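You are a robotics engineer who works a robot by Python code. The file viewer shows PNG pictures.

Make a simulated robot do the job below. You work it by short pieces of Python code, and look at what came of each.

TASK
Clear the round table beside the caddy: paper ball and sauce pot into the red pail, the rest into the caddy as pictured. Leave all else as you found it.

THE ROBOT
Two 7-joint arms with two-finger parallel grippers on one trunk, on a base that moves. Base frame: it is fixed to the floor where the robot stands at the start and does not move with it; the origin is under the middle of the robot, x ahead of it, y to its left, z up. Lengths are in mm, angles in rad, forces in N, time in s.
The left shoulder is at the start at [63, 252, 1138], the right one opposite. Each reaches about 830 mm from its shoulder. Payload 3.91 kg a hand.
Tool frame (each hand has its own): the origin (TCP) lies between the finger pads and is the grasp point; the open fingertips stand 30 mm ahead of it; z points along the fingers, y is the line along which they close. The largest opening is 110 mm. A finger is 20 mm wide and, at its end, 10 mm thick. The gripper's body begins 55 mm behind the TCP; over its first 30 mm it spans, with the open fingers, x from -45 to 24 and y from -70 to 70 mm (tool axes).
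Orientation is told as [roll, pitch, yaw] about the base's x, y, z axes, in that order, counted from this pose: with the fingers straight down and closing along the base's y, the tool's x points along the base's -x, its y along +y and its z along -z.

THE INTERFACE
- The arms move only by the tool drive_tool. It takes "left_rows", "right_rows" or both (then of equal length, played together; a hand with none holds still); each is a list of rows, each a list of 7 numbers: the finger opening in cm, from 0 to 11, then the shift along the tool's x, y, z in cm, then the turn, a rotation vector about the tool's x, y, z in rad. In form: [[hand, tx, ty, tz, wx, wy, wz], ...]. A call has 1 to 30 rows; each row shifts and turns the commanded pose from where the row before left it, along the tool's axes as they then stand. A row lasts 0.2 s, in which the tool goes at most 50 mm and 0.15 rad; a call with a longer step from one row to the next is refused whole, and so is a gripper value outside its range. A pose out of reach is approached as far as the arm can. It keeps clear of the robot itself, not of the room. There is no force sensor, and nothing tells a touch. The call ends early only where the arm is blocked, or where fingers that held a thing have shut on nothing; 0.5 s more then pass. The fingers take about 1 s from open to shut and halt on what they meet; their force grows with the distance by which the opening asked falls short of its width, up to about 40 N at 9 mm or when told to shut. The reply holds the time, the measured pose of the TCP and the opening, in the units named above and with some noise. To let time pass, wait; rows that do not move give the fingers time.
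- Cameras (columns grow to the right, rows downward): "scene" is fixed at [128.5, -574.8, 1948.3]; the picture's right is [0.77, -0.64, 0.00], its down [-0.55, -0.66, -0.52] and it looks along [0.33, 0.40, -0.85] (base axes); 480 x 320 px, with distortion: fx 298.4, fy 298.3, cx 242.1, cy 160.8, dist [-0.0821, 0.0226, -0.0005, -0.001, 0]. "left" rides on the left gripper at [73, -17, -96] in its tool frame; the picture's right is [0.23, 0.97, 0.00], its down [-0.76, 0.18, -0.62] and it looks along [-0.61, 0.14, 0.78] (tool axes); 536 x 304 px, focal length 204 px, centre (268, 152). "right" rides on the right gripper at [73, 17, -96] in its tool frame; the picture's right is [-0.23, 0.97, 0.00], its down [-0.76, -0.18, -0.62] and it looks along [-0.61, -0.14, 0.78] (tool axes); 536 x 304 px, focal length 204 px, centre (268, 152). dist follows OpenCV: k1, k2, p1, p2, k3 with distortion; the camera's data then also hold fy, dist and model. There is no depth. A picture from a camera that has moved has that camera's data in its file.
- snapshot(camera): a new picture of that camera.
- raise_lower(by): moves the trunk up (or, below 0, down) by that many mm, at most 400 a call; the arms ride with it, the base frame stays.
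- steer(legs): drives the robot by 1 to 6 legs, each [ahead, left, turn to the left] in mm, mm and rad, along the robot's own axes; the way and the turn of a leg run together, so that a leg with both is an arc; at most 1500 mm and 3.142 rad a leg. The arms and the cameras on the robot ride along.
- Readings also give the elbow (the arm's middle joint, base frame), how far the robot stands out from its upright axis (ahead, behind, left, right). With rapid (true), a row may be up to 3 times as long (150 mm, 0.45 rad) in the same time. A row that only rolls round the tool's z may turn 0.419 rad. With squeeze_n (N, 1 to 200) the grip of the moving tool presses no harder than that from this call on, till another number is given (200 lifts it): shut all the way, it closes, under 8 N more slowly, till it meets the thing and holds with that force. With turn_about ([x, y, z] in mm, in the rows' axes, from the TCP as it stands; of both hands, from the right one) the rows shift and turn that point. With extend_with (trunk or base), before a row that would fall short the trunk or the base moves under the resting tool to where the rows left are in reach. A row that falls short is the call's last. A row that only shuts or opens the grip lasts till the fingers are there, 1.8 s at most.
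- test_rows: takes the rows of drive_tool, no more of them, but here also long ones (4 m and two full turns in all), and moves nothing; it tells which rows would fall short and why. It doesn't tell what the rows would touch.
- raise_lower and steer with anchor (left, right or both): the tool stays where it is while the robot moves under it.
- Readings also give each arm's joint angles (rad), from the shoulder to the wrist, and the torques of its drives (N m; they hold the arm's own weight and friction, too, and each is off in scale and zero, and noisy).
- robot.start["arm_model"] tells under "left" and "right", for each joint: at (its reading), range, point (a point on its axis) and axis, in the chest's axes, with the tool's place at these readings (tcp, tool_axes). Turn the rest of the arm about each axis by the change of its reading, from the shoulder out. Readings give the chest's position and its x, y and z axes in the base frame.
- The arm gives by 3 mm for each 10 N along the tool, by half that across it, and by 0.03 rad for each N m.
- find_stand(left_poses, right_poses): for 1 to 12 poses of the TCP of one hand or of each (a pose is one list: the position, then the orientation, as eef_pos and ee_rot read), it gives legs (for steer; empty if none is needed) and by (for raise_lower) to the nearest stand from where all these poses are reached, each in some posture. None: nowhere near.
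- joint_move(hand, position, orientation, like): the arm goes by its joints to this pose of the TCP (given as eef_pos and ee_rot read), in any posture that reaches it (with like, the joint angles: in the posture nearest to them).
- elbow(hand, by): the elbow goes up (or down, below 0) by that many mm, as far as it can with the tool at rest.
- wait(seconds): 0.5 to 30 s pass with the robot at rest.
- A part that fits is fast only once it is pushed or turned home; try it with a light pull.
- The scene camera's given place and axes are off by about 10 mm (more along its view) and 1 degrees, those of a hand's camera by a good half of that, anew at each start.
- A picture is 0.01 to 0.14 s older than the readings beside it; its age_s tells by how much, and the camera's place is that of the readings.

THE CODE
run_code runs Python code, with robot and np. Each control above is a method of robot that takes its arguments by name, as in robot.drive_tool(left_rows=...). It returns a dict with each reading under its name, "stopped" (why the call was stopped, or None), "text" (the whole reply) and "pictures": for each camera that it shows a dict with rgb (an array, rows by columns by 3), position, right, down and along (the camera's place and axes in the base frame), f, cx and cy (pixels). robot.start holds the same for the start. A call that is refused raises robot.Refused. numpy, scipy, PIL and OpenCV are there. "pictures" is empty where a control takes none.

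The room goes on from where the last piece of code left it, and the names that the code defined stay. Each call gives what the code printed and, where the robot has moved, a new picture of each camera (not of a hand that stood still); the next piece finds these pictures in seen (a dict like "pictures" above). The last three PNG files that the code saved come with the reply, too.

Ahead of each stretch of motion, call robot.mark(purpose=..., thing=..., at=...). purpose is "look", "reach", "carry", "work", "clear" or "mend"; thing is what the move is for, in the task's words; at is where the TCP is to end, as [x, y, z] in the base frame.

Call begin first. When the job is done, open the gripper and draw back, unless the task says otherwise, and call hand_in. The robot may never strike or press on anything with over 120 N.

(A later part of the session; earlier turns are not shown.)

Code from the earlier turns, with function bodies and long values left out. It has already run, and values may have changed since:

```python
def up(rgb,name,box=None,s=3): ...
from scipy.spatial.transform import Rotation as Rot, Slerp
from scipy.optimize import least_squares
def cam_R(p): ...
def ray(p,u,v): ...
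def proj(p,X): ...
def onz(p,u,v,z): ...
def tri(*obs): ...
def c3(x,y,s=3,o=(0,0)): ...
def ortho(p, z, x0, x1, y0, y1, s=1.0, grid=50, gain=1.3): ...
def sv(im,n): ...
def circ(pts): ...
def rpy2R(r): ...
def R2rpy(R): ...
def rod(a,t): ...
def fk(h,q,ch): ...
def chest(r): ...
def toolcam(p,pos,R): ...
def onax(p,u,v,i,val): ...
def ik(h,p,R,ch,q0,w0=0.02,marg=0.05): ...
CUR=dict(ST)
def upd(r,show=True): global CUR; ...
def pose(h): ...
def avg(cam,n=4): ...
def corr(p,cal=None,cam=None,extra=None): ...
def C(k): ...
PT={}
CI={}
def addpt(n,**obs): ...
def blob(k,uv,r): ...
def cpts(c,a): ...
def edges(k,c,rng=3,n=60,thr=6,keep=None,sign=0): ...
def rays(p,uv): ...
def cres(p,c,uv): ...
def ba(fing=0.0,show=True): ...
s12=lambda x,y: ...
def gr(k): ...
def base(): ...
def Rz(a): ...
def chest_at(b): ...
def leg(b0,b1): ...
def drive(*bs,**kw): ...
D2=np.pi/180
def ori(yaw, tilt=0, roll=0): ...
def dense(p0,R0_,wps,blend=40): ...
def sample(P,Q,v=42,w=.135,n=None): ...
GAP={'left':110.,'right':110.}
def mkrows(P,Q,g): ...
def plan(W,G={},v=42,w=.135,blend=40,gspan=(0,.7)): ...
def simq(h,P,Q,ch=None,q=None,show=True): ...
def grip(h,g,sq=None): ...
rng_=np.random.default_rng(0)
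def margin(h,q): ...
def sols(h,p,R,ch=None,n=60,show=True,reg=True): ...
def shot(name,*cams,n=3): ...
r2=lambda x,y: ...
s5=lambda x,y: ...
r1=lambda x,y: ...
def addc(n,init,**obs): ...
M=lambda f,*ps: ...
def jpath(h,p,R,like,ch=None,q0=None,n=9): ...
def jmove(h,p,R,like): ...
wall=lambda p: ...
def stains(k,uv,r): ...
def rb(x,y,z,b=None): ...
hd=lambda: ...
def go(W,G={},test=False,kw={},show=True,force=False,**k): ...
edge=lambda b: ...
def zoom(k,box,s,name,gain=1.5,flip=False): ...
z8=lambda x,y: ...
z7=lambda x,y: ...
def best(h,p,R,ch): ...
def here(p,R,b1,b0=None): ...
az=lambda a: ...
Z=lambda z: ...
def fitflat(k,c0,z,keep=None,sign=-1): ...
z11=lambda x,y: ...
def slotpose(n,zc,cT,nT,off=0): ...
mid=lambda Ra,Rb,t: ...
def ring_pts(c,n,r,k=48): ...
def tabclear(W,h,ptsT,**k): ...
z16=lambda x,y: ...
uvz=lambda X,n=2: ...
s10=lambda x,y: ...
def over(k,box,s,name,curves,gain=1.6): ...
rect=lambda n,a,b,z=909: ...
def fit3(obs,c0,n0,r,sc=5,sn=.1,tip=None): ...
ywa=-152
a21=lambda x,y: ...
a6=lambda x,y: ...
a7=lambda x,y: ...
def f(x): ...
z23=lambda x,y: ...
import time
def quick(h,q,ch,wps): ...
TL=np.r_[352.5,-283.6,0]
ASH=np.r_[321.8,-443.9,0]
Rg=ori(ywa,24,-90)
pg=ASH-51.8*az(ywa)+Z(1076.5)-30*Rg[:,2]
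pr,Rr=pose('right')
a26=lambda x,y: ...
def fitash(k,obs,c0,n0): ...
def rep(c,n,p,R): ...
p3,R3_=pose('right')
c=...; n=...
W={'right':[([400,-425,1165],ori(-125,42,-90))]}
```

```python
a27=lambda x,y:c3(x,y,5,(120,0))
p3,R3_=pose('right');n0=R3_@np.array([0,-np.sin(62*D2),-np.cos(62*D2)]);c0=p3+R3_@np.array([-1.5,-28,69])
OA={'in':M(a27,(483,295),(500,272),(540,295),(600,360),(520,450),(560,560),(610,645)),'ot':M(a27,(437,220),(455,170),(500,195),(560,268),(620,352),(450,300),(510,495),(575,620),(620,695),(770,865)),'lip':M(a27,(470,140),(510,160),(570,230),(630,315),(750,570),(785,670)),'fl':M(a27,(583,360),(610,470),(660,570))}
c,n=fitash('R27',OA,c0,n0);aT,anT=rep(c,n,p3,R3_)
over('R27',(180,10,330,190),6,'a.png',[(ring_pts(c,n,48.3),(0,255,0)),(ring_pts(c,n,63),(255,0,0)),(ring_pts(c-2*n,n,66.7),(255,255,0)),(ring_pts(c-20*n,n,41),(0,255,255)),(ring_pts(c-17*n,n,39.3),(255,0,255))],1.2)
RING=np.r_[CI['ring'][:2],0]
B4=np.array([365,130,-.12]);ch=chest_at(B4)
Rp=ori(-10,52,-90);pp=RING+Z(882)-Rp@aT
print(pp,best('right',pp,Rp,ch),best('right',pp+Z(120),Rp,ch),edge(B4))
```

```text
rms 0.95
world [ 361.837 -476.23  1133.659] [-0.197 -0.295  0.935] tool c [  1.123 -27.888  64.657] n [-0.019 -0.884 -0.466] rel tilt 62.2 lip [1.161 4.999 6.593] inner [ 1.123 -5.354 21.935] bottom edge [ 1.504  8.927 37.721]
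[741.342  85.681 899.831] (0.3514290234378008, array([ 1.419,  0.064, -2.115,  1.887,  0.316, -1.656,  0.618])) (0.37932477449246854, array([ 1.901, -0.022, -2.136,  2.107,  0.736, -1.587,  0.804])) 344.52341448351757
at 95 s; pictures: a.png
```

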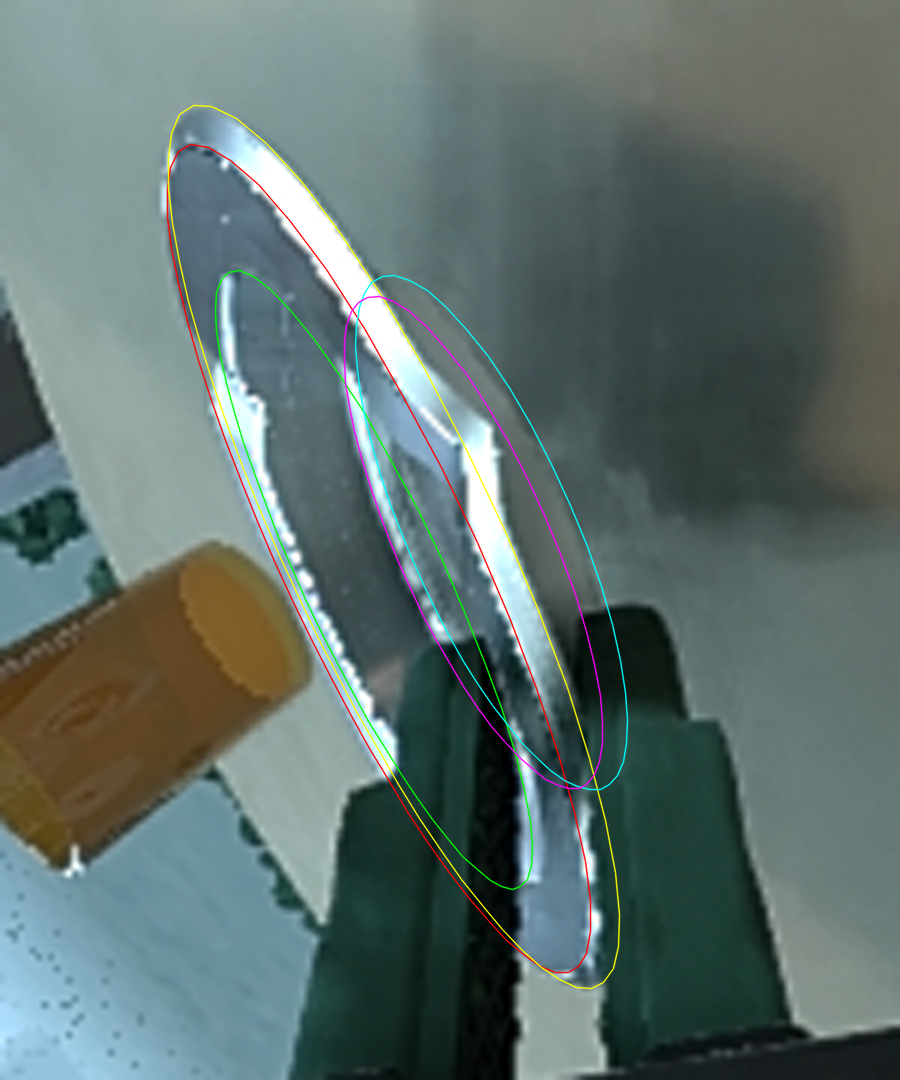

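```python
B4=np.array([325,135,-.14]);Rp=ori(-10,53,-90);pp=RING+Z(882)-Rp@aT
W={'right':[([510,-350,1170],ori(-85,52,-90)),(rb(440,-70,1160),ori(hd()-8,57,-90))]}
go(W,test=True,v=34,w=.11)
robot.mark(purpose='carry',thing='ashtray',at=pp.tolist())
r=go(W,v=34,w=.11)
r=drive(B4)
W={'right':[(pp+Z(130),Rp),(pp+Z(45),Rp)]}
go(W,test=True,v=34)
r=go(W,v=34)
shot('28','right','left');p3,R3_=pose('right');c=p3+R3_@aT;n=R3_@anT
over('R28',(130,0,450,200),5,'a.png',[(ring_pts(c,n,48.3),(0,255,0)),(ring_pts(c,n,63),(255,0,0)),(ring_pts(RING+Z(865),Z(1.),49.1),(255,255,0))],1.6)
```

```text
right sim err 0.0006 q [ 2.17  0.29 -2.    2.19  0.88 -1.54  0.56] elbow [ 403. -314. 1399.]
15 rows: every row is in reach
t 98.2 stopped None base [360.7, 125.1, -0.646] chest [346.2, 132.5, 1262.0]
  left [882.1, 68.4, 1198.5] [-0.001, -0.699, -2.221] gap 75.0 elb [817.1, 440.4, 1320.9] q [2.094, 1.091, -1.85, 1.663, 2.367, -1.274, -1.093]
  right [671.0, -196.6, 1159.6] [-0.992, 0.001, 0.783] gap 10.5 elb [405.3, -313.5, 1397.0] q [2.166, 0.286, -1.995, 2.178, 0.885, -1.545, 0.55]
 miss right [ 1.1 -0.9 -0.4] 0.004 tq [12.13, 0.35, 6.23, -2.57, -0.7, -0.53, 0.03]
t 100.1 stopped None base [324.4, 128.9, -0.148] chest [307.5, 135.2, 1261.3]
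  left [808.8, 339.2, 1199.2] [-0.001, -0.7, -1.713] gap 75.0 elb [573.8, 634.6, 1321.6] q [2.093, 1.091, -1.85, 1.663, 2.368, -1.272, -1.093]
  right [751.3, 4.7, 1157.7] [-0.992, 0.002, 1.288] gap 10.5 elb [575.0, -228.0, 1397.5] q [2.166, 0.288, -1.995, 2.178, 0.885, -1.545, 0.55]
right sim err 0.001 q [ 1.72 -0.04 -2.25  1.87  0.55 -1.47  0.76] elbow [ 624. -128. 1249.]
9 rows: every row is in reach
t 102.5 stopped None base [324.3, 128.9, -0.148] chest [306.3, 135.9, 1261.9]
  left [807.2, 339.2, 1198.0] [-0.001, -0.7, -1.715] gap 75.0 elb [573.8, 634.6, 1321.6] q [2.093, 1.091, -1.852, 1.663, 2.368, -1.272, -1.093]
  right [739.4, 86.5, 944.4] [-0.929, -0.002, 1.394] gap 10.4 elb [623.1, -128.5, 1248.9] q [1.719, -0.042, -2.246, 1.874, 0.545, -1.478, 0.761]
 miss right [-1.6  0.8  0.8] 0.005 tq [13.67, 0.23, 6.04, 0.17, -0.54, -0.55, -0.01]
at 102 s; pictures: scene, right, left, a.png
```

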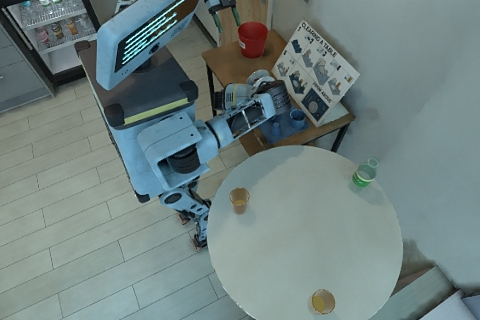

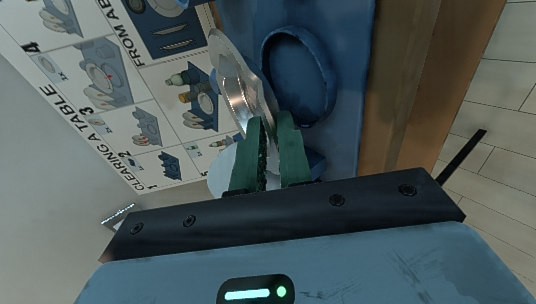

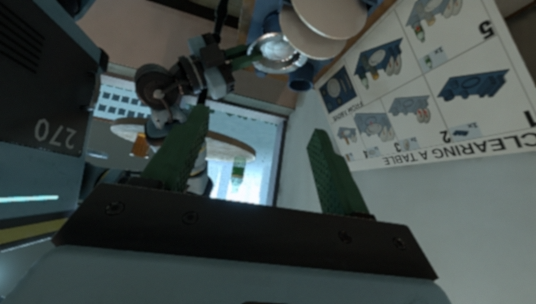

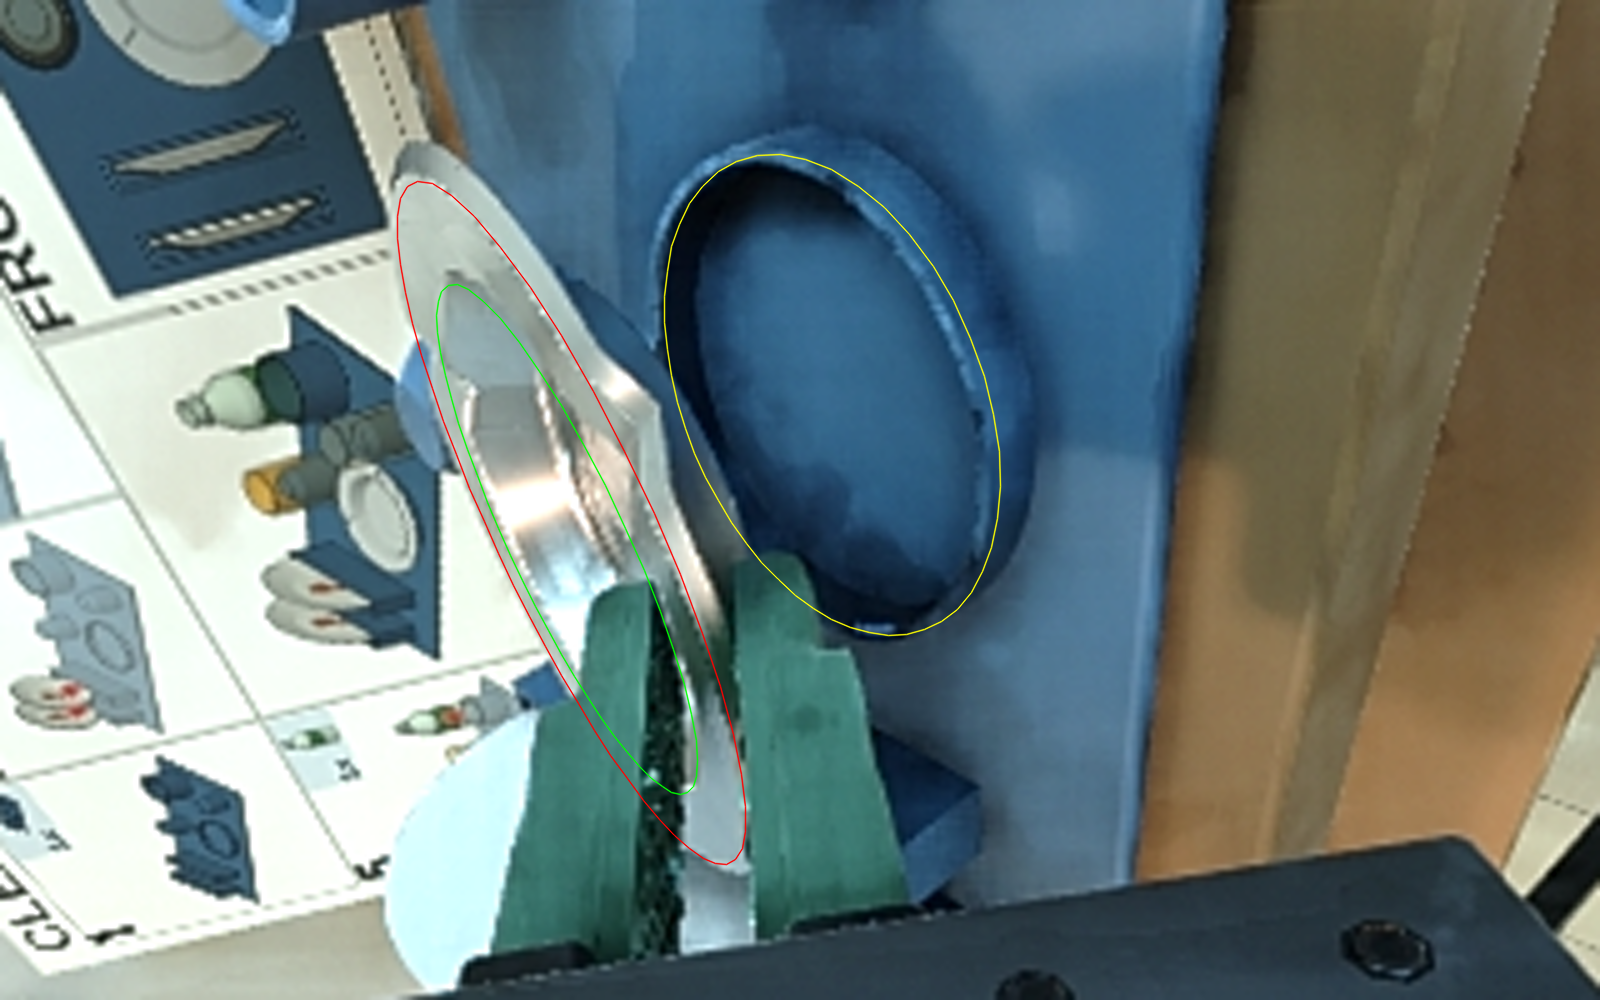

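```python
a28=lambda x,y:c3(x,y,5,(130,0))
top=np.array(M(a28,(659,260),(700,175),(770,155),(850,188),(922,273),(972,385),(987,500),(960,590),(880,628)));bot=np.array(M(a28,(820,125),(900,160),(990,280),(1035,430),(1020,560)));inb=np.array(M(a28,(697,290),(720,215),(705,400),(735,490),(830,585),(900,600)))
s=least_squares(lambda x:np.r_[cres(C('R28'),[x[0],x[1],x[2],49.1],top),cres(C('R28'),[x[0],x[1],x[3],49.1+x[4]],bot),cres(C('R28'),[x[0],x[1],x[3],49.1-x[4]],inb),(x[2]-865)/2],[808,72,865,853,2]);print(s.x,s.fun.round(1))
RING=np.r_[s.x[:2],0];d=az(-10)
for tl in(48,52,55):
  for zc in(880,883,886):
    Rp=ori(-10,tl,-90);pp=RING+Z(zc)-Rp@aT;n=Rp@anT;e=d-(d@n)*n;e/=np.linalg.norm(e);c=RING+Z(zc)
    f2=lambda X:(round(float((X-RING)@d),1),round(float(X[2]),1))
    print(tl,zc,'finger',f2(pp+Rp@[0,5.2,30]),f2(pp+Rp@[0,15.2,30]),f2(pp+Rp@[0,23,12]),'body',f2(pp+Rp@[0,52,-55]),'far bottom',f2(c+41*e-20*n),'far flange',f2(c+50*e-2.5*n),'near bottom',f2(c-41*e-20*n))
```

```text
[810.614  72.488 865.418 858.953   4.749] [-0.4 -0.8 -0.3 -0.4  0.3  0.3  0.   0.   1.   1.2 -0.3 -0.1 -0.4 -0.5  0.8  0.3  0.2 -1.3 -0.5  0.1  0.2]
48 880 finger (-47.9, 878.6) (-54.6, 871.2) (-73.2, 877.4) body (-142.4, 900.7) far bottom (34.8, 850.6) far flange (47.9, 865.3) near bottom (-44.7, 870.7)
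48 883 finger (-47.9, 881.6) (-54.6, 874.2) (-73.2, 880.4) body (-142.4, 903.7) far bottom (34.8, 853.6) far flange (47.9, 868.3) near bottom (-44.7, 873.7)
48 886 finger (-47.9, 884.6) (-54.6, 877.2) (-73.2, 883.4) body (-142.4, 906.7) far bottom (34.8, 856.6) far flange (47.9, 871.3) near bottom (-44.7, 876.7)
52 880 finger (-47.7, 875.3) (-53.8, 867.4) (-72.8, 872.3) body (-143.5, 890.7) far bottom (36.8, 853.1) far flange (48.8, 868.7) near bottom (-43.9, 867.6)
52 883 finger (-47.7, 878.3) (-53.8, 870.4) (-72.8, 875.3) body (-143.5, 893.7) far bottom (36.8, 856.1) far flange (48.8, 871.7) near bottom (-43.9, 870.6)
52 886 finger (-47.7, 881.3) (-53.8, 873.4) (-72.8, 878.3) body (-143.5, 896.7) far bottom (36.8, 859.1) far flange (48.8, 874.7) near bottom (-43.9, 873.6)
55 880 finger (-47.4, 872.8) (-53.1, 864.6) (-72.3, 868.5) body (-143.8, 883.2) far bottom (38.2, 855.0) far flange (49.3, 871.3) near bottom (-43.2, 865.3)
55 883 finger (-47.4, 875.8) (-53.1, 867.6) (-72.3, 871.5) body (-143.8, 886.2) far bottom (38.2, 858.0) far flange (49.3, 874.3) near bottom (-43.2, 868.3)
55 886 finger (-47.4, 878.8) (-53.1, 870.6) (-72.3, 874.5) body (-143.8, 889.2) far bottom (38.2, 861.0) far flange (49.3, 877.3) near bottom (-43.2, 871.3)
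at 102 s; pictures: none, as the robot has not moved
```

```python
RING=np.r_[810,72.4,0];Rp=ori(-10,54,-90);pp=RING+1.5*d+Z(882.5)-Rp@aT
r=go({'right':[(pp+Z(20),Rp),(pp,Rp)]},v=13,blend=8)
shot('29','right')
robot.mark(purpose='clear',thing='ashtray',at=(pp-40*d+Z(120)).tolist())
p3,R3_=pose('right')
r=upd(robot.drive_tool(right_rows=[[1.7,0,-.33,0,0,0,0],[2.4,0,-.35,0,0,0,0],[2.4,0,0,0,0,0,0]]));GAP['right']=24
p3,R3_=pose('right')
r=go({'right':[(p3-27*d+Z(2),None),(p3-45*d+Z(45),None)]},v=12,blend=8)
shot('30','right','left')
over('R29',(130,0,450,200),4,'a.png',[(ring_pts(RING+Z(865),Z(1.),49.1),(255,255,0))],1.6)
over('R30',(130,0,450,200),5,'b.png',[(ring_pts(RING+Z(875),Z(1.),48.3),(0,255,0)),(ring_pts(RING+Z(875),Z(1.),63),(255,0,0))],1.6)
```

```text
t 104.0 stopped None base [324.2, 128.9, -0.148] chest [306.6, 135.7, 1261.7]
  left [807.2, 339.1, 1198.2] [-0.001, -0.7, -1.715] gap 75.0 elb [573.8, 634.6, 1321.6] q [2.094, 1.091, -1.85, 1.665, 2.367, -1.274, -1.091]
  right [744.7, 85.3, 897.5] [-0.937, 0.002, 1.403] gap 10.4 elb [617.8, -132.0, 1198.1] q [1.566, -0.023, -2.248, 1.766, 0.412, -1.475, 0.709]
 miss right [ 0.7  0.1 -0.4] 0.009 tq [12.95, -0.89, 5.91, 1.02, -0.73, -0.55, 0.03]
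t 104.8 stopped None base [324.2, 128.9, -0.148] chest [306.6, 135.9, 1261.7]
  left [807.2, 339.3, 1197.9] [-0.001, -0.7, -1.713] gap 75.0 elb [573.8, 634.6, 1321.6] q [2.094, 1.091, -1.85, 1.663, 2.368, -1.274, -1.093]
  right [749.3, 85.3, 903.5] [-0.937, 0.004, 1.392] gap 24.3 elb [619.6, -135.9, 1199.7] q [1.574, -0.019, -2.236, 1.763, 0.426, -1.473, 0.698]
t 106.6 stopped None base [324.2, 128.9, -0.148] chest [306.3, 136.0, 1261.9]
  left [807.2, 339.3, 1197.9] [-0.001, -0.7, -1.715] gap 75.0 elb [573.8, 634.6, 1321.6] q [2.093, 1.091, -1.852, 1.663, 2.368, -1.272, -1.093]
  right [705.3, 91.7, 949.5] [-0.937, 0.004, 1.394] gap 24.2 elb [620.7, -139.0, 1222.5] q [1.634, -0.014, -2.169, 1.965, 0.487, -1.641, 0.726]
 miss right [ 0.3 -1.4  1. ] 0.002 tq [11.93, -0.49, 5.99, 0.91, -0.52, -0.49, -0.01]
at 107 s; pictures: scene, right, a.png, b.png
```

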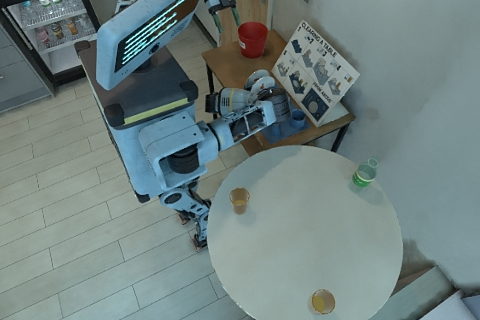

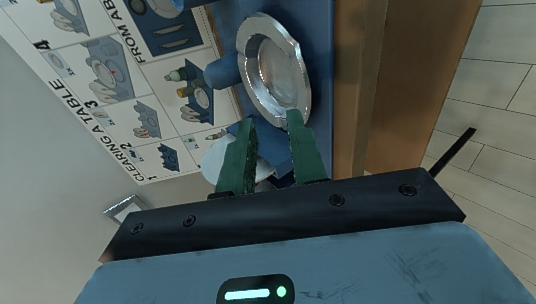

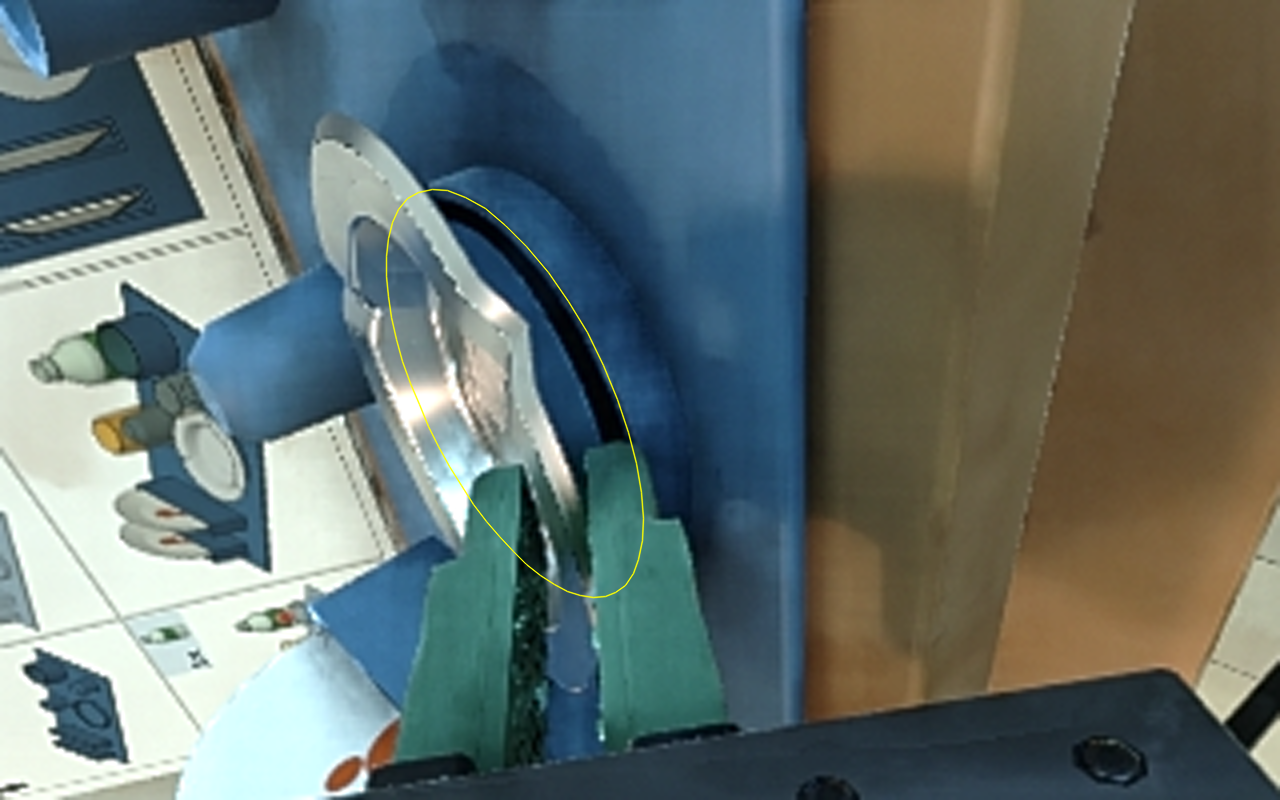

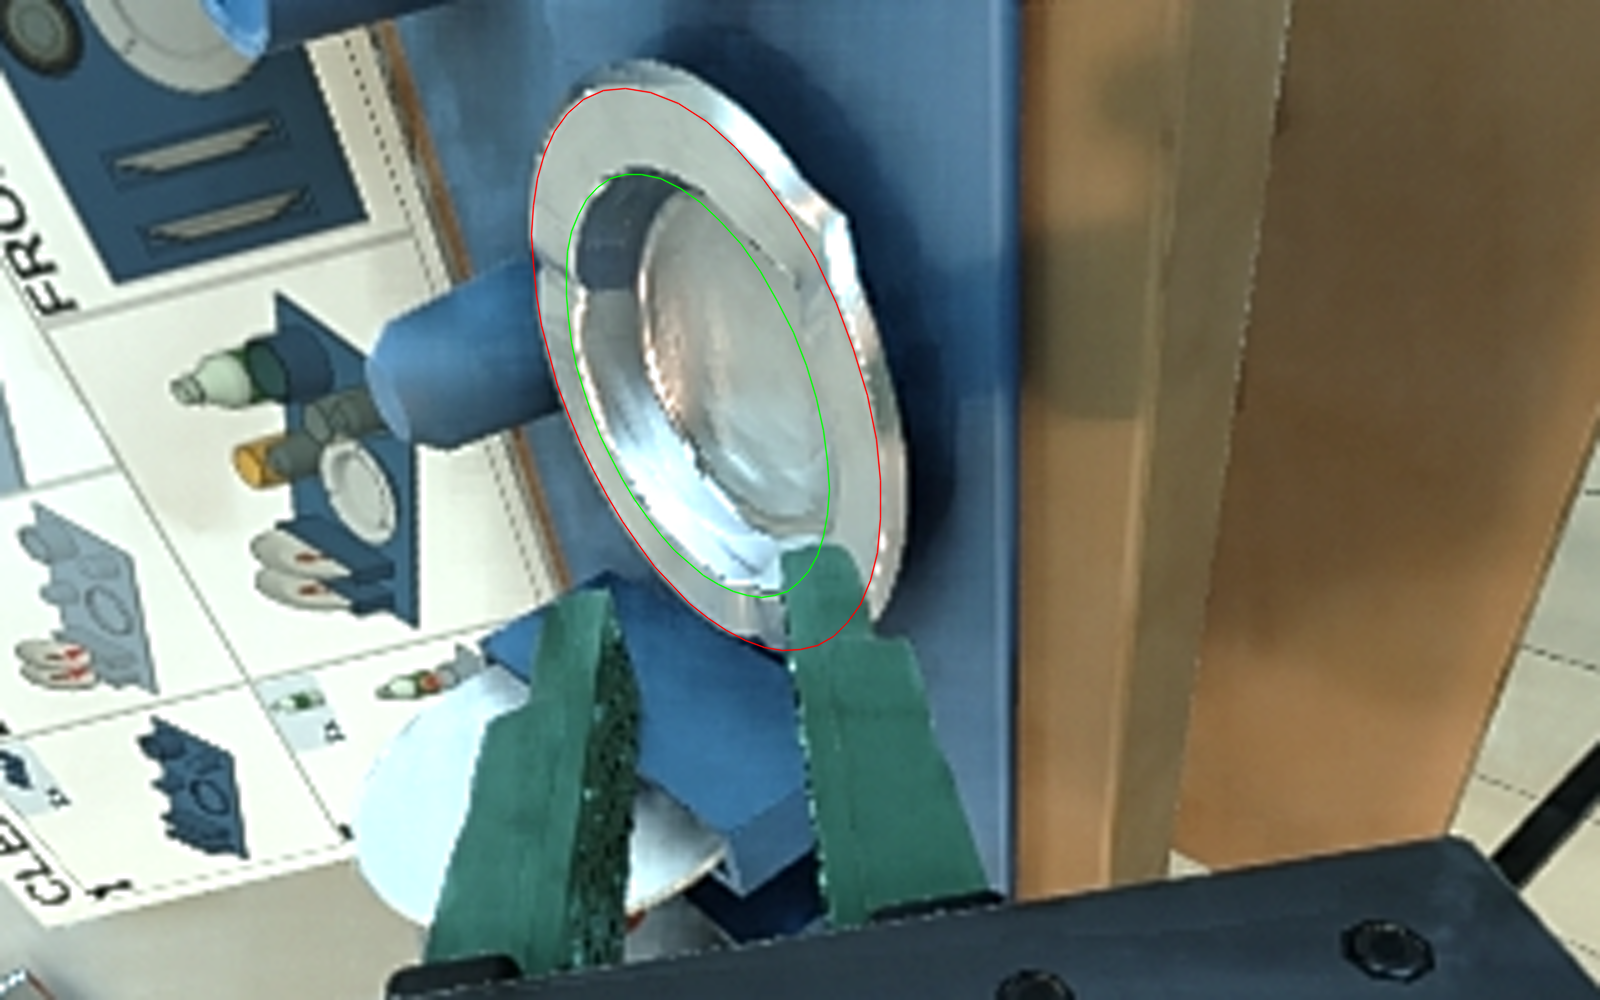

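```python
c,n=fitash('R30',{'in':M(a28,(577,230),(600,182),(640,170),(700,190),(580,380),(620,470),(680,550),(750,592)),'ot':M(a28,(531,220),(560,115),(630,85),(700,115),(770,185),(882,540),(560,400),(620,520),(700,612))},RING+Z(875),Z(1.));print(c,n)
B3=np.array([355,122,-.84]);p3,R3_=pose('right');tp,tR_=here(TL+Z(1220),ori(-70),B3)
W={'right':[([712,20,1130],mid(R3_,tR_,.4)),(tp,tR_)]}
go(W,test=True)
robot.mark(purpose='reach',thing='first tumbler',at=(TL+Z(1150)).tolist())
r=go(W,{'right':80})
r=drive(B3)
shot('31','right','left')
over('R31',(130,0,450,200),5,'a.png',[(ring_pts(TL+Z(1153),Z(1.),28.6),(0,255,0)),(ring_pts(TL+Z(1068),Z(1.),22.9),(255,0,0))],1.3)
```

```text
rms 0.51
[810.142  71.983 874.396] [-0.008  0.002  1.   ]
right sim err 0.0007 q [ 1.75  1.08 -1.09  2.23  1.94 -1.96  1.62] elbow [ 426. -420. 1283.]
17 rows: every row is in reach
t 110.5 stopped None base [324.2, 128.9, -0.148] chest [309.2, 135.5, 1260.5]
  left [807.1, 339.3, 1198.0] [-0.001, -0.7, -1.713] gap 75.0 elb [572.8, 637.5, 1318.8] q [2.096, 1.093, -1.85, 1.665, 2.367, -1.274, -1.091]
  right [581.1, -186.5, 1220.2] [0.006, 0.003, -0.525] gap 80.0 elb [403.7, -423.7, 1326.0] q [2.094, 1.127, -1.489, 2.238, 1.988, -1.798, 1.545]
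 miss right [ 0.  -1.5  0.2] 0.008 tq [8.13, -3.68, 5.83, -2.66, 0.1, -0.01, 0.02]
t 112.9 stopped None base [352.7, 126.3, -0.849] chest [343.8, 138.2, 1260.7]
  left [858.0, -26.3, 1199.1] [-0.002, -0.698, -2.413] gap 75.0 elb [866.4, 353.7, 1322.8] q [2.096, 1.093, -1.85, 1.665, 2.367, -1.274, -1.091]
  right [345.3, -283.6, 1218.8] [0.003, 0.002, -1.223] gap 80.0 elb [57.3, -350.9, 1326.5] q [2.094, 1.127, -1.489, 2.241, 1.986, -1.799, 1.545]
at 113 s; pictures: scene, right, left, a.png
```

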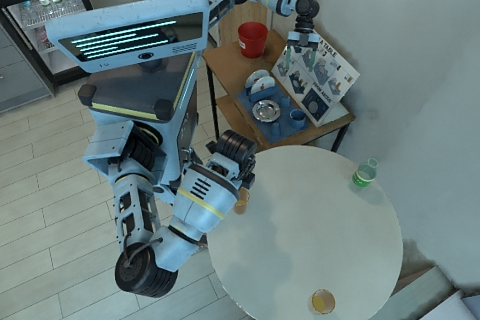

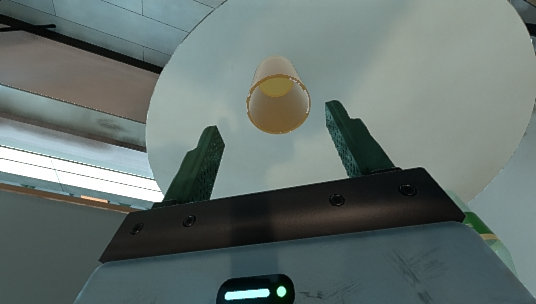

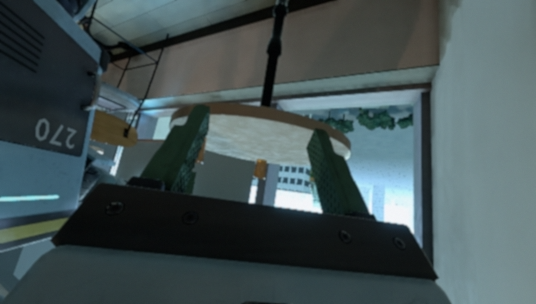

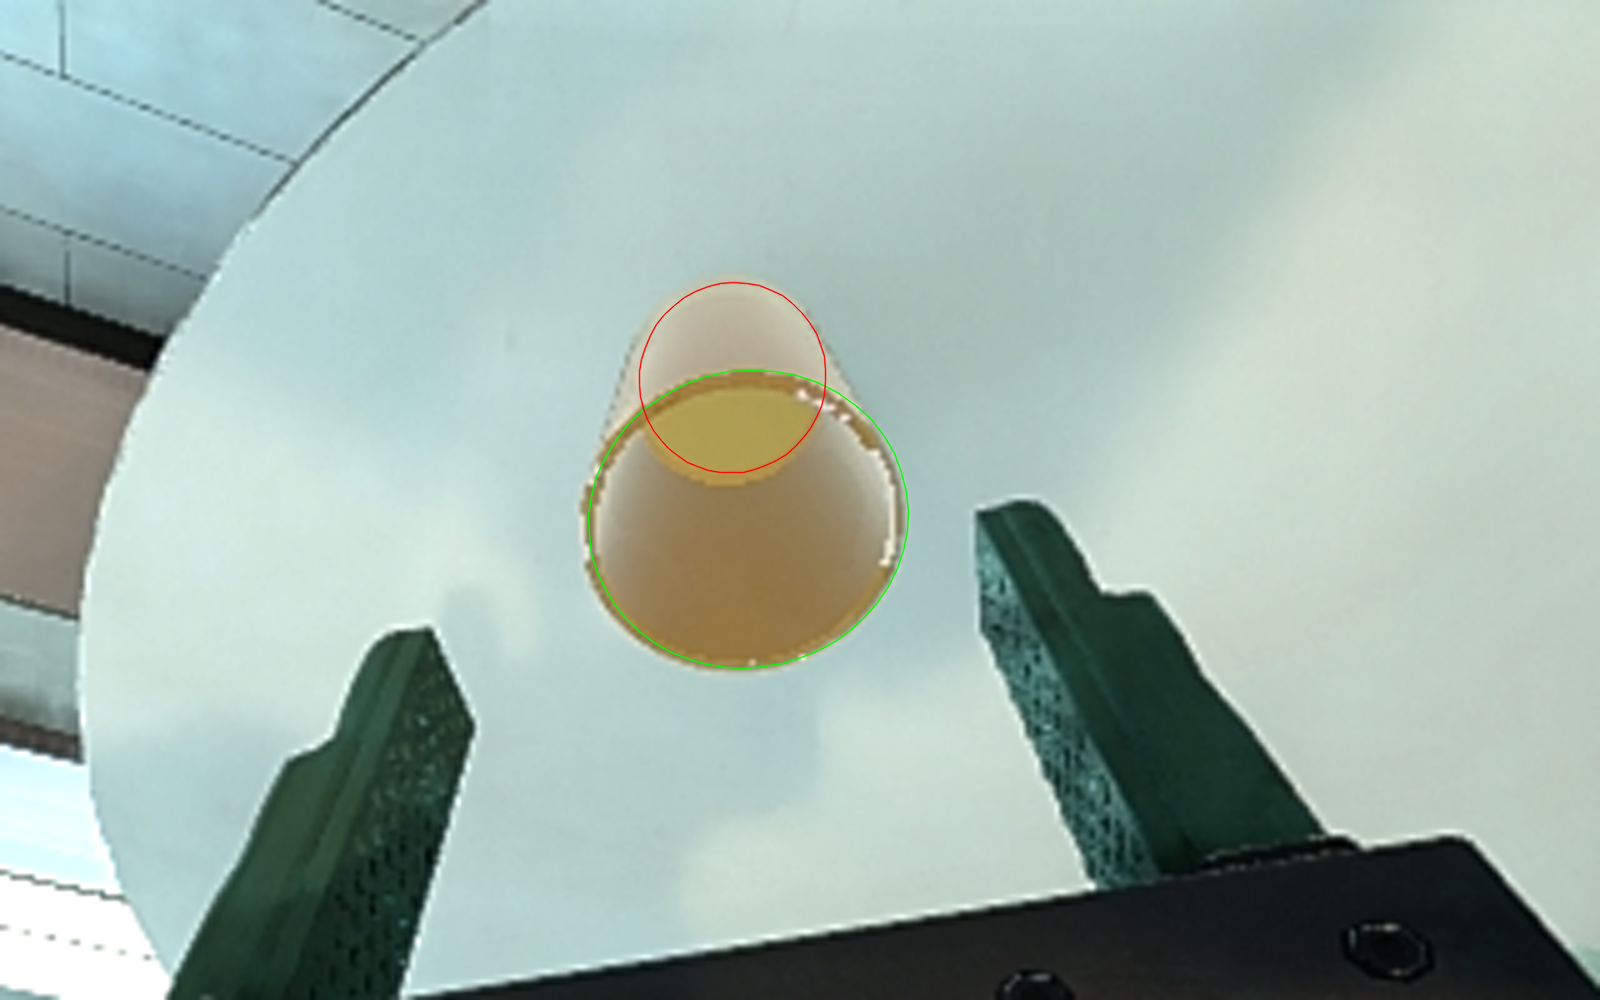

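```python
TL=np.r_[351.7,-284.2,0];ch=chest(CUR);h3=hd();out=[];t0=time.time()
qR=np.array(CUR['right_joint angles']);qL=np.array(CUR['left_joint angles'])
def quick(h,q,ch,wps):
    p0,R0_=fk(h,q,ch)[:2];tr=0;s6=9
    for p,R in wps:
        rv=Rot.from_matrix(R0_.T@R).as_rotvec();n=int(max(np.linalg.norm(rv)/.2,np.linalg.norm(p-p0)/70))+1
        for t in np.arange(1,n+1)/n:
            q2,e=ik(h,p0+(p-p0)*t,R0_@Rot.from_rotvec(rv*t).as_matrix(),ch,q,marg=0)
            if e>3e-3:return None
            tr+=np.abs(q2-q).max();q=q2;s6=min(s6,abs(q[5])-.1)
        p0,R0_=p,R
    return q,min(margin(h,q),s6),tr,fk(h,q,ch)[2][3]
for i in range(1500):
    hh=[rng_.uniform(380,560),rng_.uniform(-80,120),rng_.uniform(1200,1400)];H=rb(*hh);el=rng_.uniform(-25,20);a=90+rng_.uniform(-60,15)
    rR=90;rL=0
    RR=ori(h3+a,90+el,rR);RL=ori(h3+a+180,90-el,rL);ax=-RL[:,2]
    x=quick('right',qR,ch,[(H-40*ax,RR)])
    if x is None or x[3][2]<1190:continue
    y=quick('left',qL,ch,[(H+110*ax,RL),(H+35*ax,RL)])
    if y is None or y[3][2]<1120:continue
    out.append((round(min(x[1],y[1]),2),round(x[2]+y[2],1),np.round(hh),round(el),round(a),x[0].round(1),x[3].round(),y[0].round(1),y[3].round()))
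for o in sorted(out,key=lambda o:-o[0]+.02*o[1])[:14]:print(*o)
print(len(out),time.time()-t0)
```

```text
0.23 2.7 [ 408.   93. 1354.] -6 102 [ 1.6  0.5 -1.1  1.6  2.4 -0.8  0.8] [ 283. -357. 1241.] [ 1.4  1.1 -1.   2.1  2.6 -0.4 -0.9] [ 873.  345. 1220.]
0.18 2.5 [ 454.   88. 1344.] -9 104 [ 1.6  0.4 -1.1  1.4  2.5 -1.   0.7] [ 310. -346. 1249.] [ 1.4  1.  -1.   2.   2.7 -0.4 -1.1] [ 875.  317. 1207.]
0.18 2.7 [ 469.  105. 1318.] -10 105 [ 1.6  0.3 -1.1  1.3  2.4 -1.1  0.6] [ 329. -336. 1239.] [ 1.2  1.  -0.9  1.9  2.7 -0.5 -1.1] [ 869.  320. 1180.]
0.18 2.8 [ 383.   82. 1371.] -4 91 [ 1.7  0.6 -1.1  1.9  2.2 -0.5  1.1] [ 238. -370. 1260.] [ 1.4  1.  -0.9  2.   2.7 -0.7 -0.9] [ 877.  320. 1223.]
0.16 2.7 [ 448.   84. 1299.] -7 98 [ 1.5  0.5 -1.1  1.6  2.4 -0.8  0.7] [ 276. -357. 1216.] [ 1.2  0.9 -0.9  1.9  2.7 -0.6 -1.2] [ 869.  307. 1176.]
0.15 2.4 [ 466.   86. 1377.] -10 104 [ 1.7  0.3 -1.1  1.3  2.5 -1.1  0.7] [ 323. -339. 1276.] [ 1.5  1.  -1.   1.9  2.7 -0.4 -1. ] [ 878.  302. 1223.]
0.14 2.0 [ 489.   43. 1378.] 14 102 [ 1.4  0.4 -0.9  1.3  2.7 -1.   0.4] [ 297. -346. 1197.] [ 2.1  0.8 -1.6  1.7  2.7 -0.6 -0.8] [ 863.  263. 1360.]
0.14 2.2 [ 412.   17. 1381.] 9 101 [ 1.5  0.6 -1.   1.7  2.7 -0.8  0.5] [ 223. -369. 1205.] [ 2.2  0.9 -1.7  2.   2.7 -0.4 -0.7] [ 863.  295. 1363.]
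0.15 2.7 [ 469.   82. 1294.] -10 104 [ 1.6  0.4 -1.1  1.4  2.4 -1.   0.6] [ 306. -347. 1227.] [ 1.2  0.9 -0.9  1.9  2.7 -0.5 -1.2] [ 867.  305. 1167.]
0.15 2.7 [ 382.   11. 1285.] -6 92 [ 1.5  0.8 -1.1  2.   2.4 -0.6  0.8] [ 158. -375. 1219.] [ 1.3  0.9 -1.1  2.1  2.7 -0.4 -1.2] [ 872.  284. 1188.]
0.14 3.0 [ 421.  119. 1335.] -19 100 [ 1.7  0.4 -1.1  1.5  2.3 -0.9  0.9] [ 313. -344. 1278.] [ 0.9  0.9 -0.6  2.   2.7 -0.5 -1.2] [ 850.  334. 1128.]
0.13 2.6 [ 474.  118. 1385.] -12 100 [ 1.7  0.3 -1.1  1.2  2.4 -1.   0.8] [ 342. -328. 1288.] [ 1.4  0.9 -0.9  1.8  2.7 -0.6 -1.1] [ 875.  298. 1202.]
0.12 2.1 [ 474.   22. 1375.] 9 105 [ 1.5  0.5 -1.   1.4  2.7 -1.   0.4] [ 277. -357. 1214.] [ 2.1  0.8 -1.6  1.8  2.7 -0.4 -0.8] [ 865.  268. 1354.]
0.12 2.1 [ 498.   23. 1339.] 11 103 [ 1.4  0.4 -1.   1.3  2.7 -1.   0.3] [ 283. -351. 1192.] [ 2.   0.8 -1.6  1.7  2.7 -0.5 -0.9] [ 868.  249. 1336.]
574 21.657277584075928
at 113 s; pictures: none, as the robot has not moved
```

```python
r=go({'right':[(TL+Z(1195),ori(-70)),(TL+Z(1149),ori(-70))]},{'right':74},v=26,blend=12)
grip('right',0,20)
H=rb(430,70,1338);RR=ori(h3+101,87,90);RL=ori(h3+281,93,0);ax=RR[:,2]
p3,R3_=pose('right')
W={'right':[(p3+Z(60),None),(H-40*ax,RR)],'left':[(H+125*ax,RL)]}
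go(W,test=True)
robot.mark(purpose='carry',thing='first tumbler',at=(H-40*ax).tolist())
r=go(W,{'left':80},blend=30,w=.125)
shot('32','right','left');p3,R3_=pose('right')
cv=lambda p,R:[(ring_pts(p-4*R[:,2],R[:,2],28.6),(0,255,0)),(ring_pts(p+81*R[:,2],R[:,2],22.9),(255,0,0))]
over('R32',(130,0,450,220),4,'a.png',cv(p3,R3_),1.3);over('L32',(130,0,450,220),4,'b.png',cv(p3,R3_),1.3)
```

```text
t 114.3 stopped None base [352.8, 126.3, -0.849] chest [344.1, 138.5, 1260.7]
  left [858.3, -26.2, 1199.1] [-0.002, -0.698, -2.413] gap 75.0 elb [871.1, 351.9, 1319.8] q [2.098, 1.093, -1.85, 1.665, 2.367, -1.274, -1.091]
  right [351.9, -283.2, 1147.6] [0.001, 0.004, -1.221] gap 74.3 elb [54.1, -358.7, 1297.2] q [1.944, 1.15, -1.559, 2.313, 1.808, -1.674, 1.552]
 miss right [ 0.2  1.  -1.4] 0.004 tq [8.36, -2.11, 6.03, -1.32, 0.0, 0.11, 0.09]
grip right 55.9 [352.7, -283.0, 1149.0] None
right sim err 0.0 q [ 1.52  0.48 -1.03  1.61  2.45 -0.86  0.69] elbow [ 271. -359. 1218.]
left sim err 0.0004 q [ 1.39  1.23 -1.    2.02  2.86 -0.65 -1.15] elbow [ 863.  394. 1233.]
15 rows: every row is in reach
t 119.2 stopped None base [352.7, 126.3, -0.849] chest [344.1, 138.6, 1260.6]
  left [764.4, -52.0, 1332.9] [-3.12, -1.517, 0.896] gap 80.0 elb [861.2, 395.1, 1230.8] q [1.377, 1.234, -0.991, 2.023, 2.859, -0.649, -1.152]
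  right [663.2, -181.4, 1338.1] [1.512, -0.006, -0.656] gap 55.9 elb [268.5, -359.8, 1219.3] q [1.524, 0.487, -1.038, 1.614, 2.459, -0.855, 0.677]
 miss right [-1.9  0.4 -2. ] 0.009 tq [16.92, 0.35, 8.04, 1.19, 0.62, 0.95, 0.11]
 miss left [-1.3 -0.6  1.4] 0.004 tq [10.41, 2.63, 8.79, 0.8, 0.57, 0.48, -0.07]
at 119 s; pictures: scene, right, left, a.png, b.png
```

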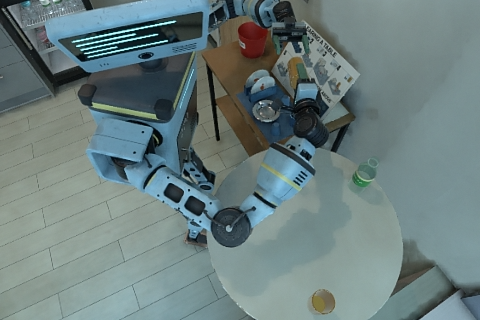

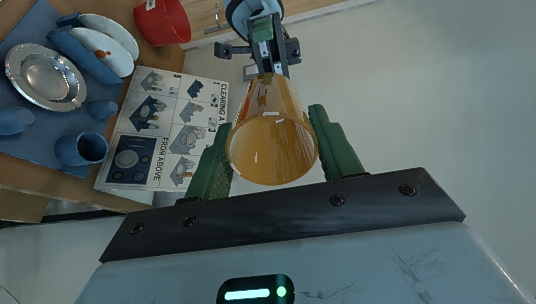

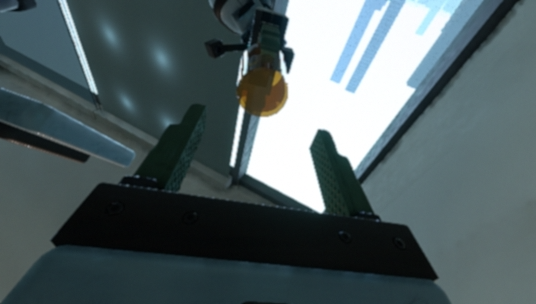

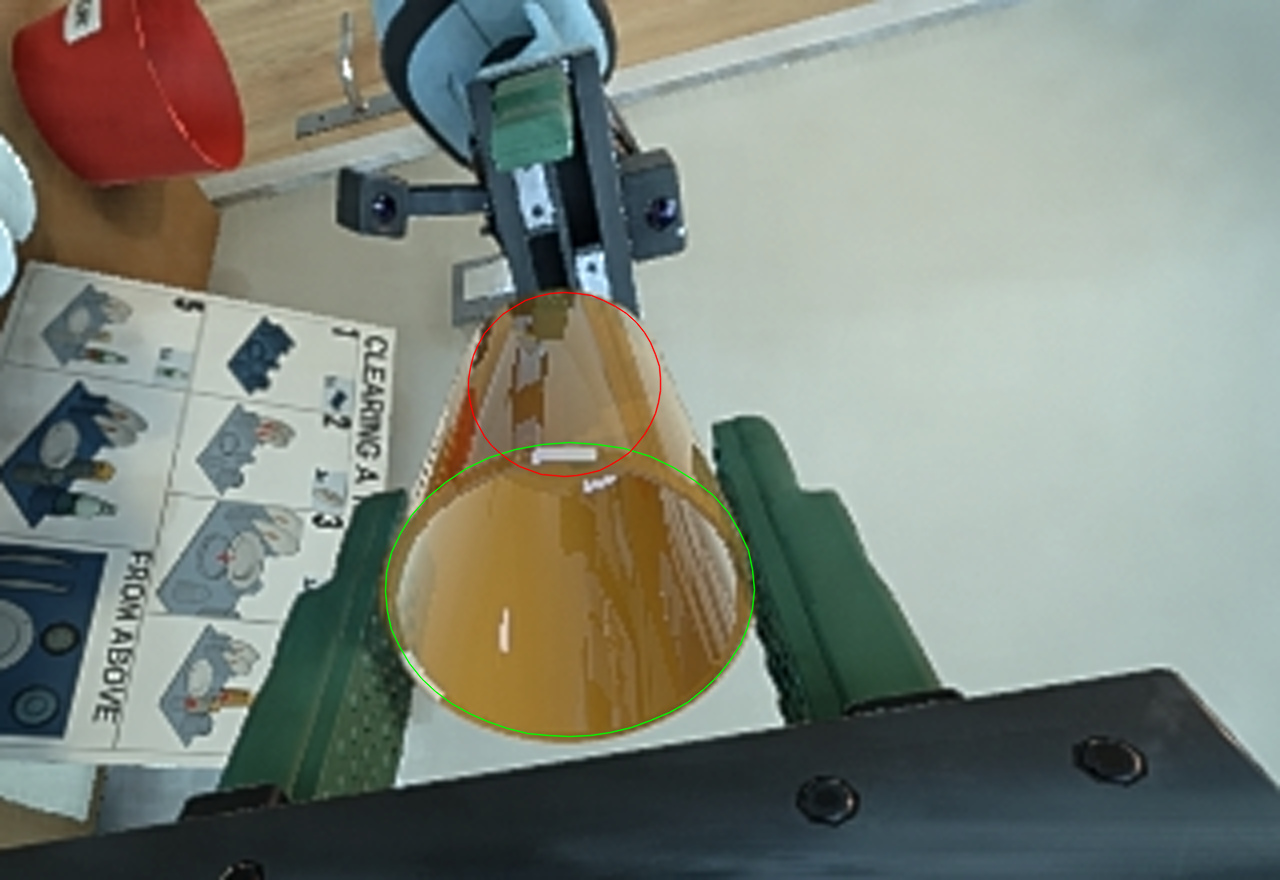

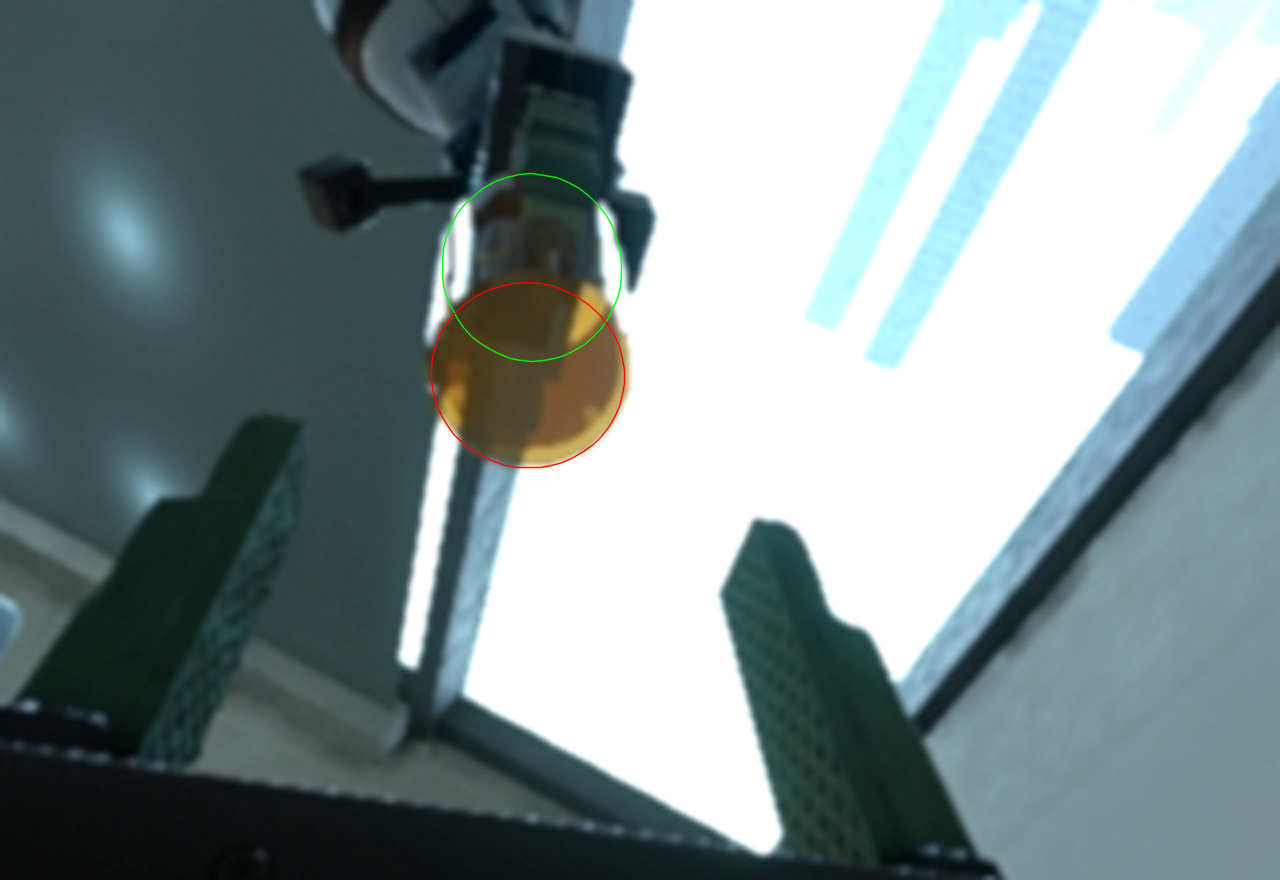

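```python
def take():
    p3,R3_=pose('right');ax=R3_[:,2];pl,Rl=pose('left');Rl=Rot.from_rotvec(np.cross(Rl[:,2],-ax)).as_matrix()@Rl
    go({'left':[(p3+125*ax,Rl),(p3+73.5*ax,Rl)]},{'left':66},v=28,blend=10)
    grip('left',0,25)
robot.mark(purpose='reach',thing='first tumbler',at=(p3+74*ax).tolist())
take()
grip('right',80)
shot('33','right','left');p3,R3_=pose('right')
over('R33',(130,0,450,220),4,'a.png',cv(p3,R3_),1.3);over('L33',(130,0,450,220),4,'b.png',cv(p3,R3_),1.3)
for k,uv in(('L16',(445,50)),('L17',(481,65)),('L18',(512,80)),('L22',(418,39)),('L23',(441,54))):print(k,onz(C(k),*uv,908))
for k,uv in(('L16',(458,172)),('L17',(493,205)),('L22',(442,173)),('L23',(470,221))):print(k,onz(C(k),*uv,908))
print(PT['peg1'],PT['peg2'])
```

```text
t 120.6 stopped None base [352.8, 126.3, -0.849] chest [343.9, 138.7, 1260.9]
  left [708.8, -122.5, 1332.7] [-3.129, -1.516, 0.893] gap 65.8 elb [876.1, 307.6, 1207.9] q [1.37, 0.962, -0.958, 2.026, 2.45, -0.499, -0.813]
  right [662.7, -181.4, 1338.6] [1.518, -0.007, -0.655] gap 55.9 elb [269.3, -359.5, 1218.0] q [1.517, 0.489, -1.035, 1.618, 2.461, -0.852, 0.672]
 miss left [ 0.8  0.8 -1.1] 0.01 tq [12.9, 1.69, 8.34, 0.94, 0.3, 0.65, -0.23]
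grip left 52.5 [708.6, -122.2, 1332.3] None
grip right 80.1 [662.7, -181.8, 1340.0] None
L16 [912.995  52.437 908.   ]
L17 [912.859  52.771 908.   ]
L18 [911.896  53.915 908.   ]
L22 [912.597  53.452 908.   ]
L23 [912.775  53.503 908.   ]
L16 [763.66  -35.431 908.   ]
L17 [763.5 -37.7 908. ]
L22 [761.565 -36.711 908.   ]
L23 [762.702 -39.552 908.   ]
[761.964 -37.469 908.358] [911.36   54.978 907.156]
at 122 s; pictures: scene, right, left, a.png, b.png
```

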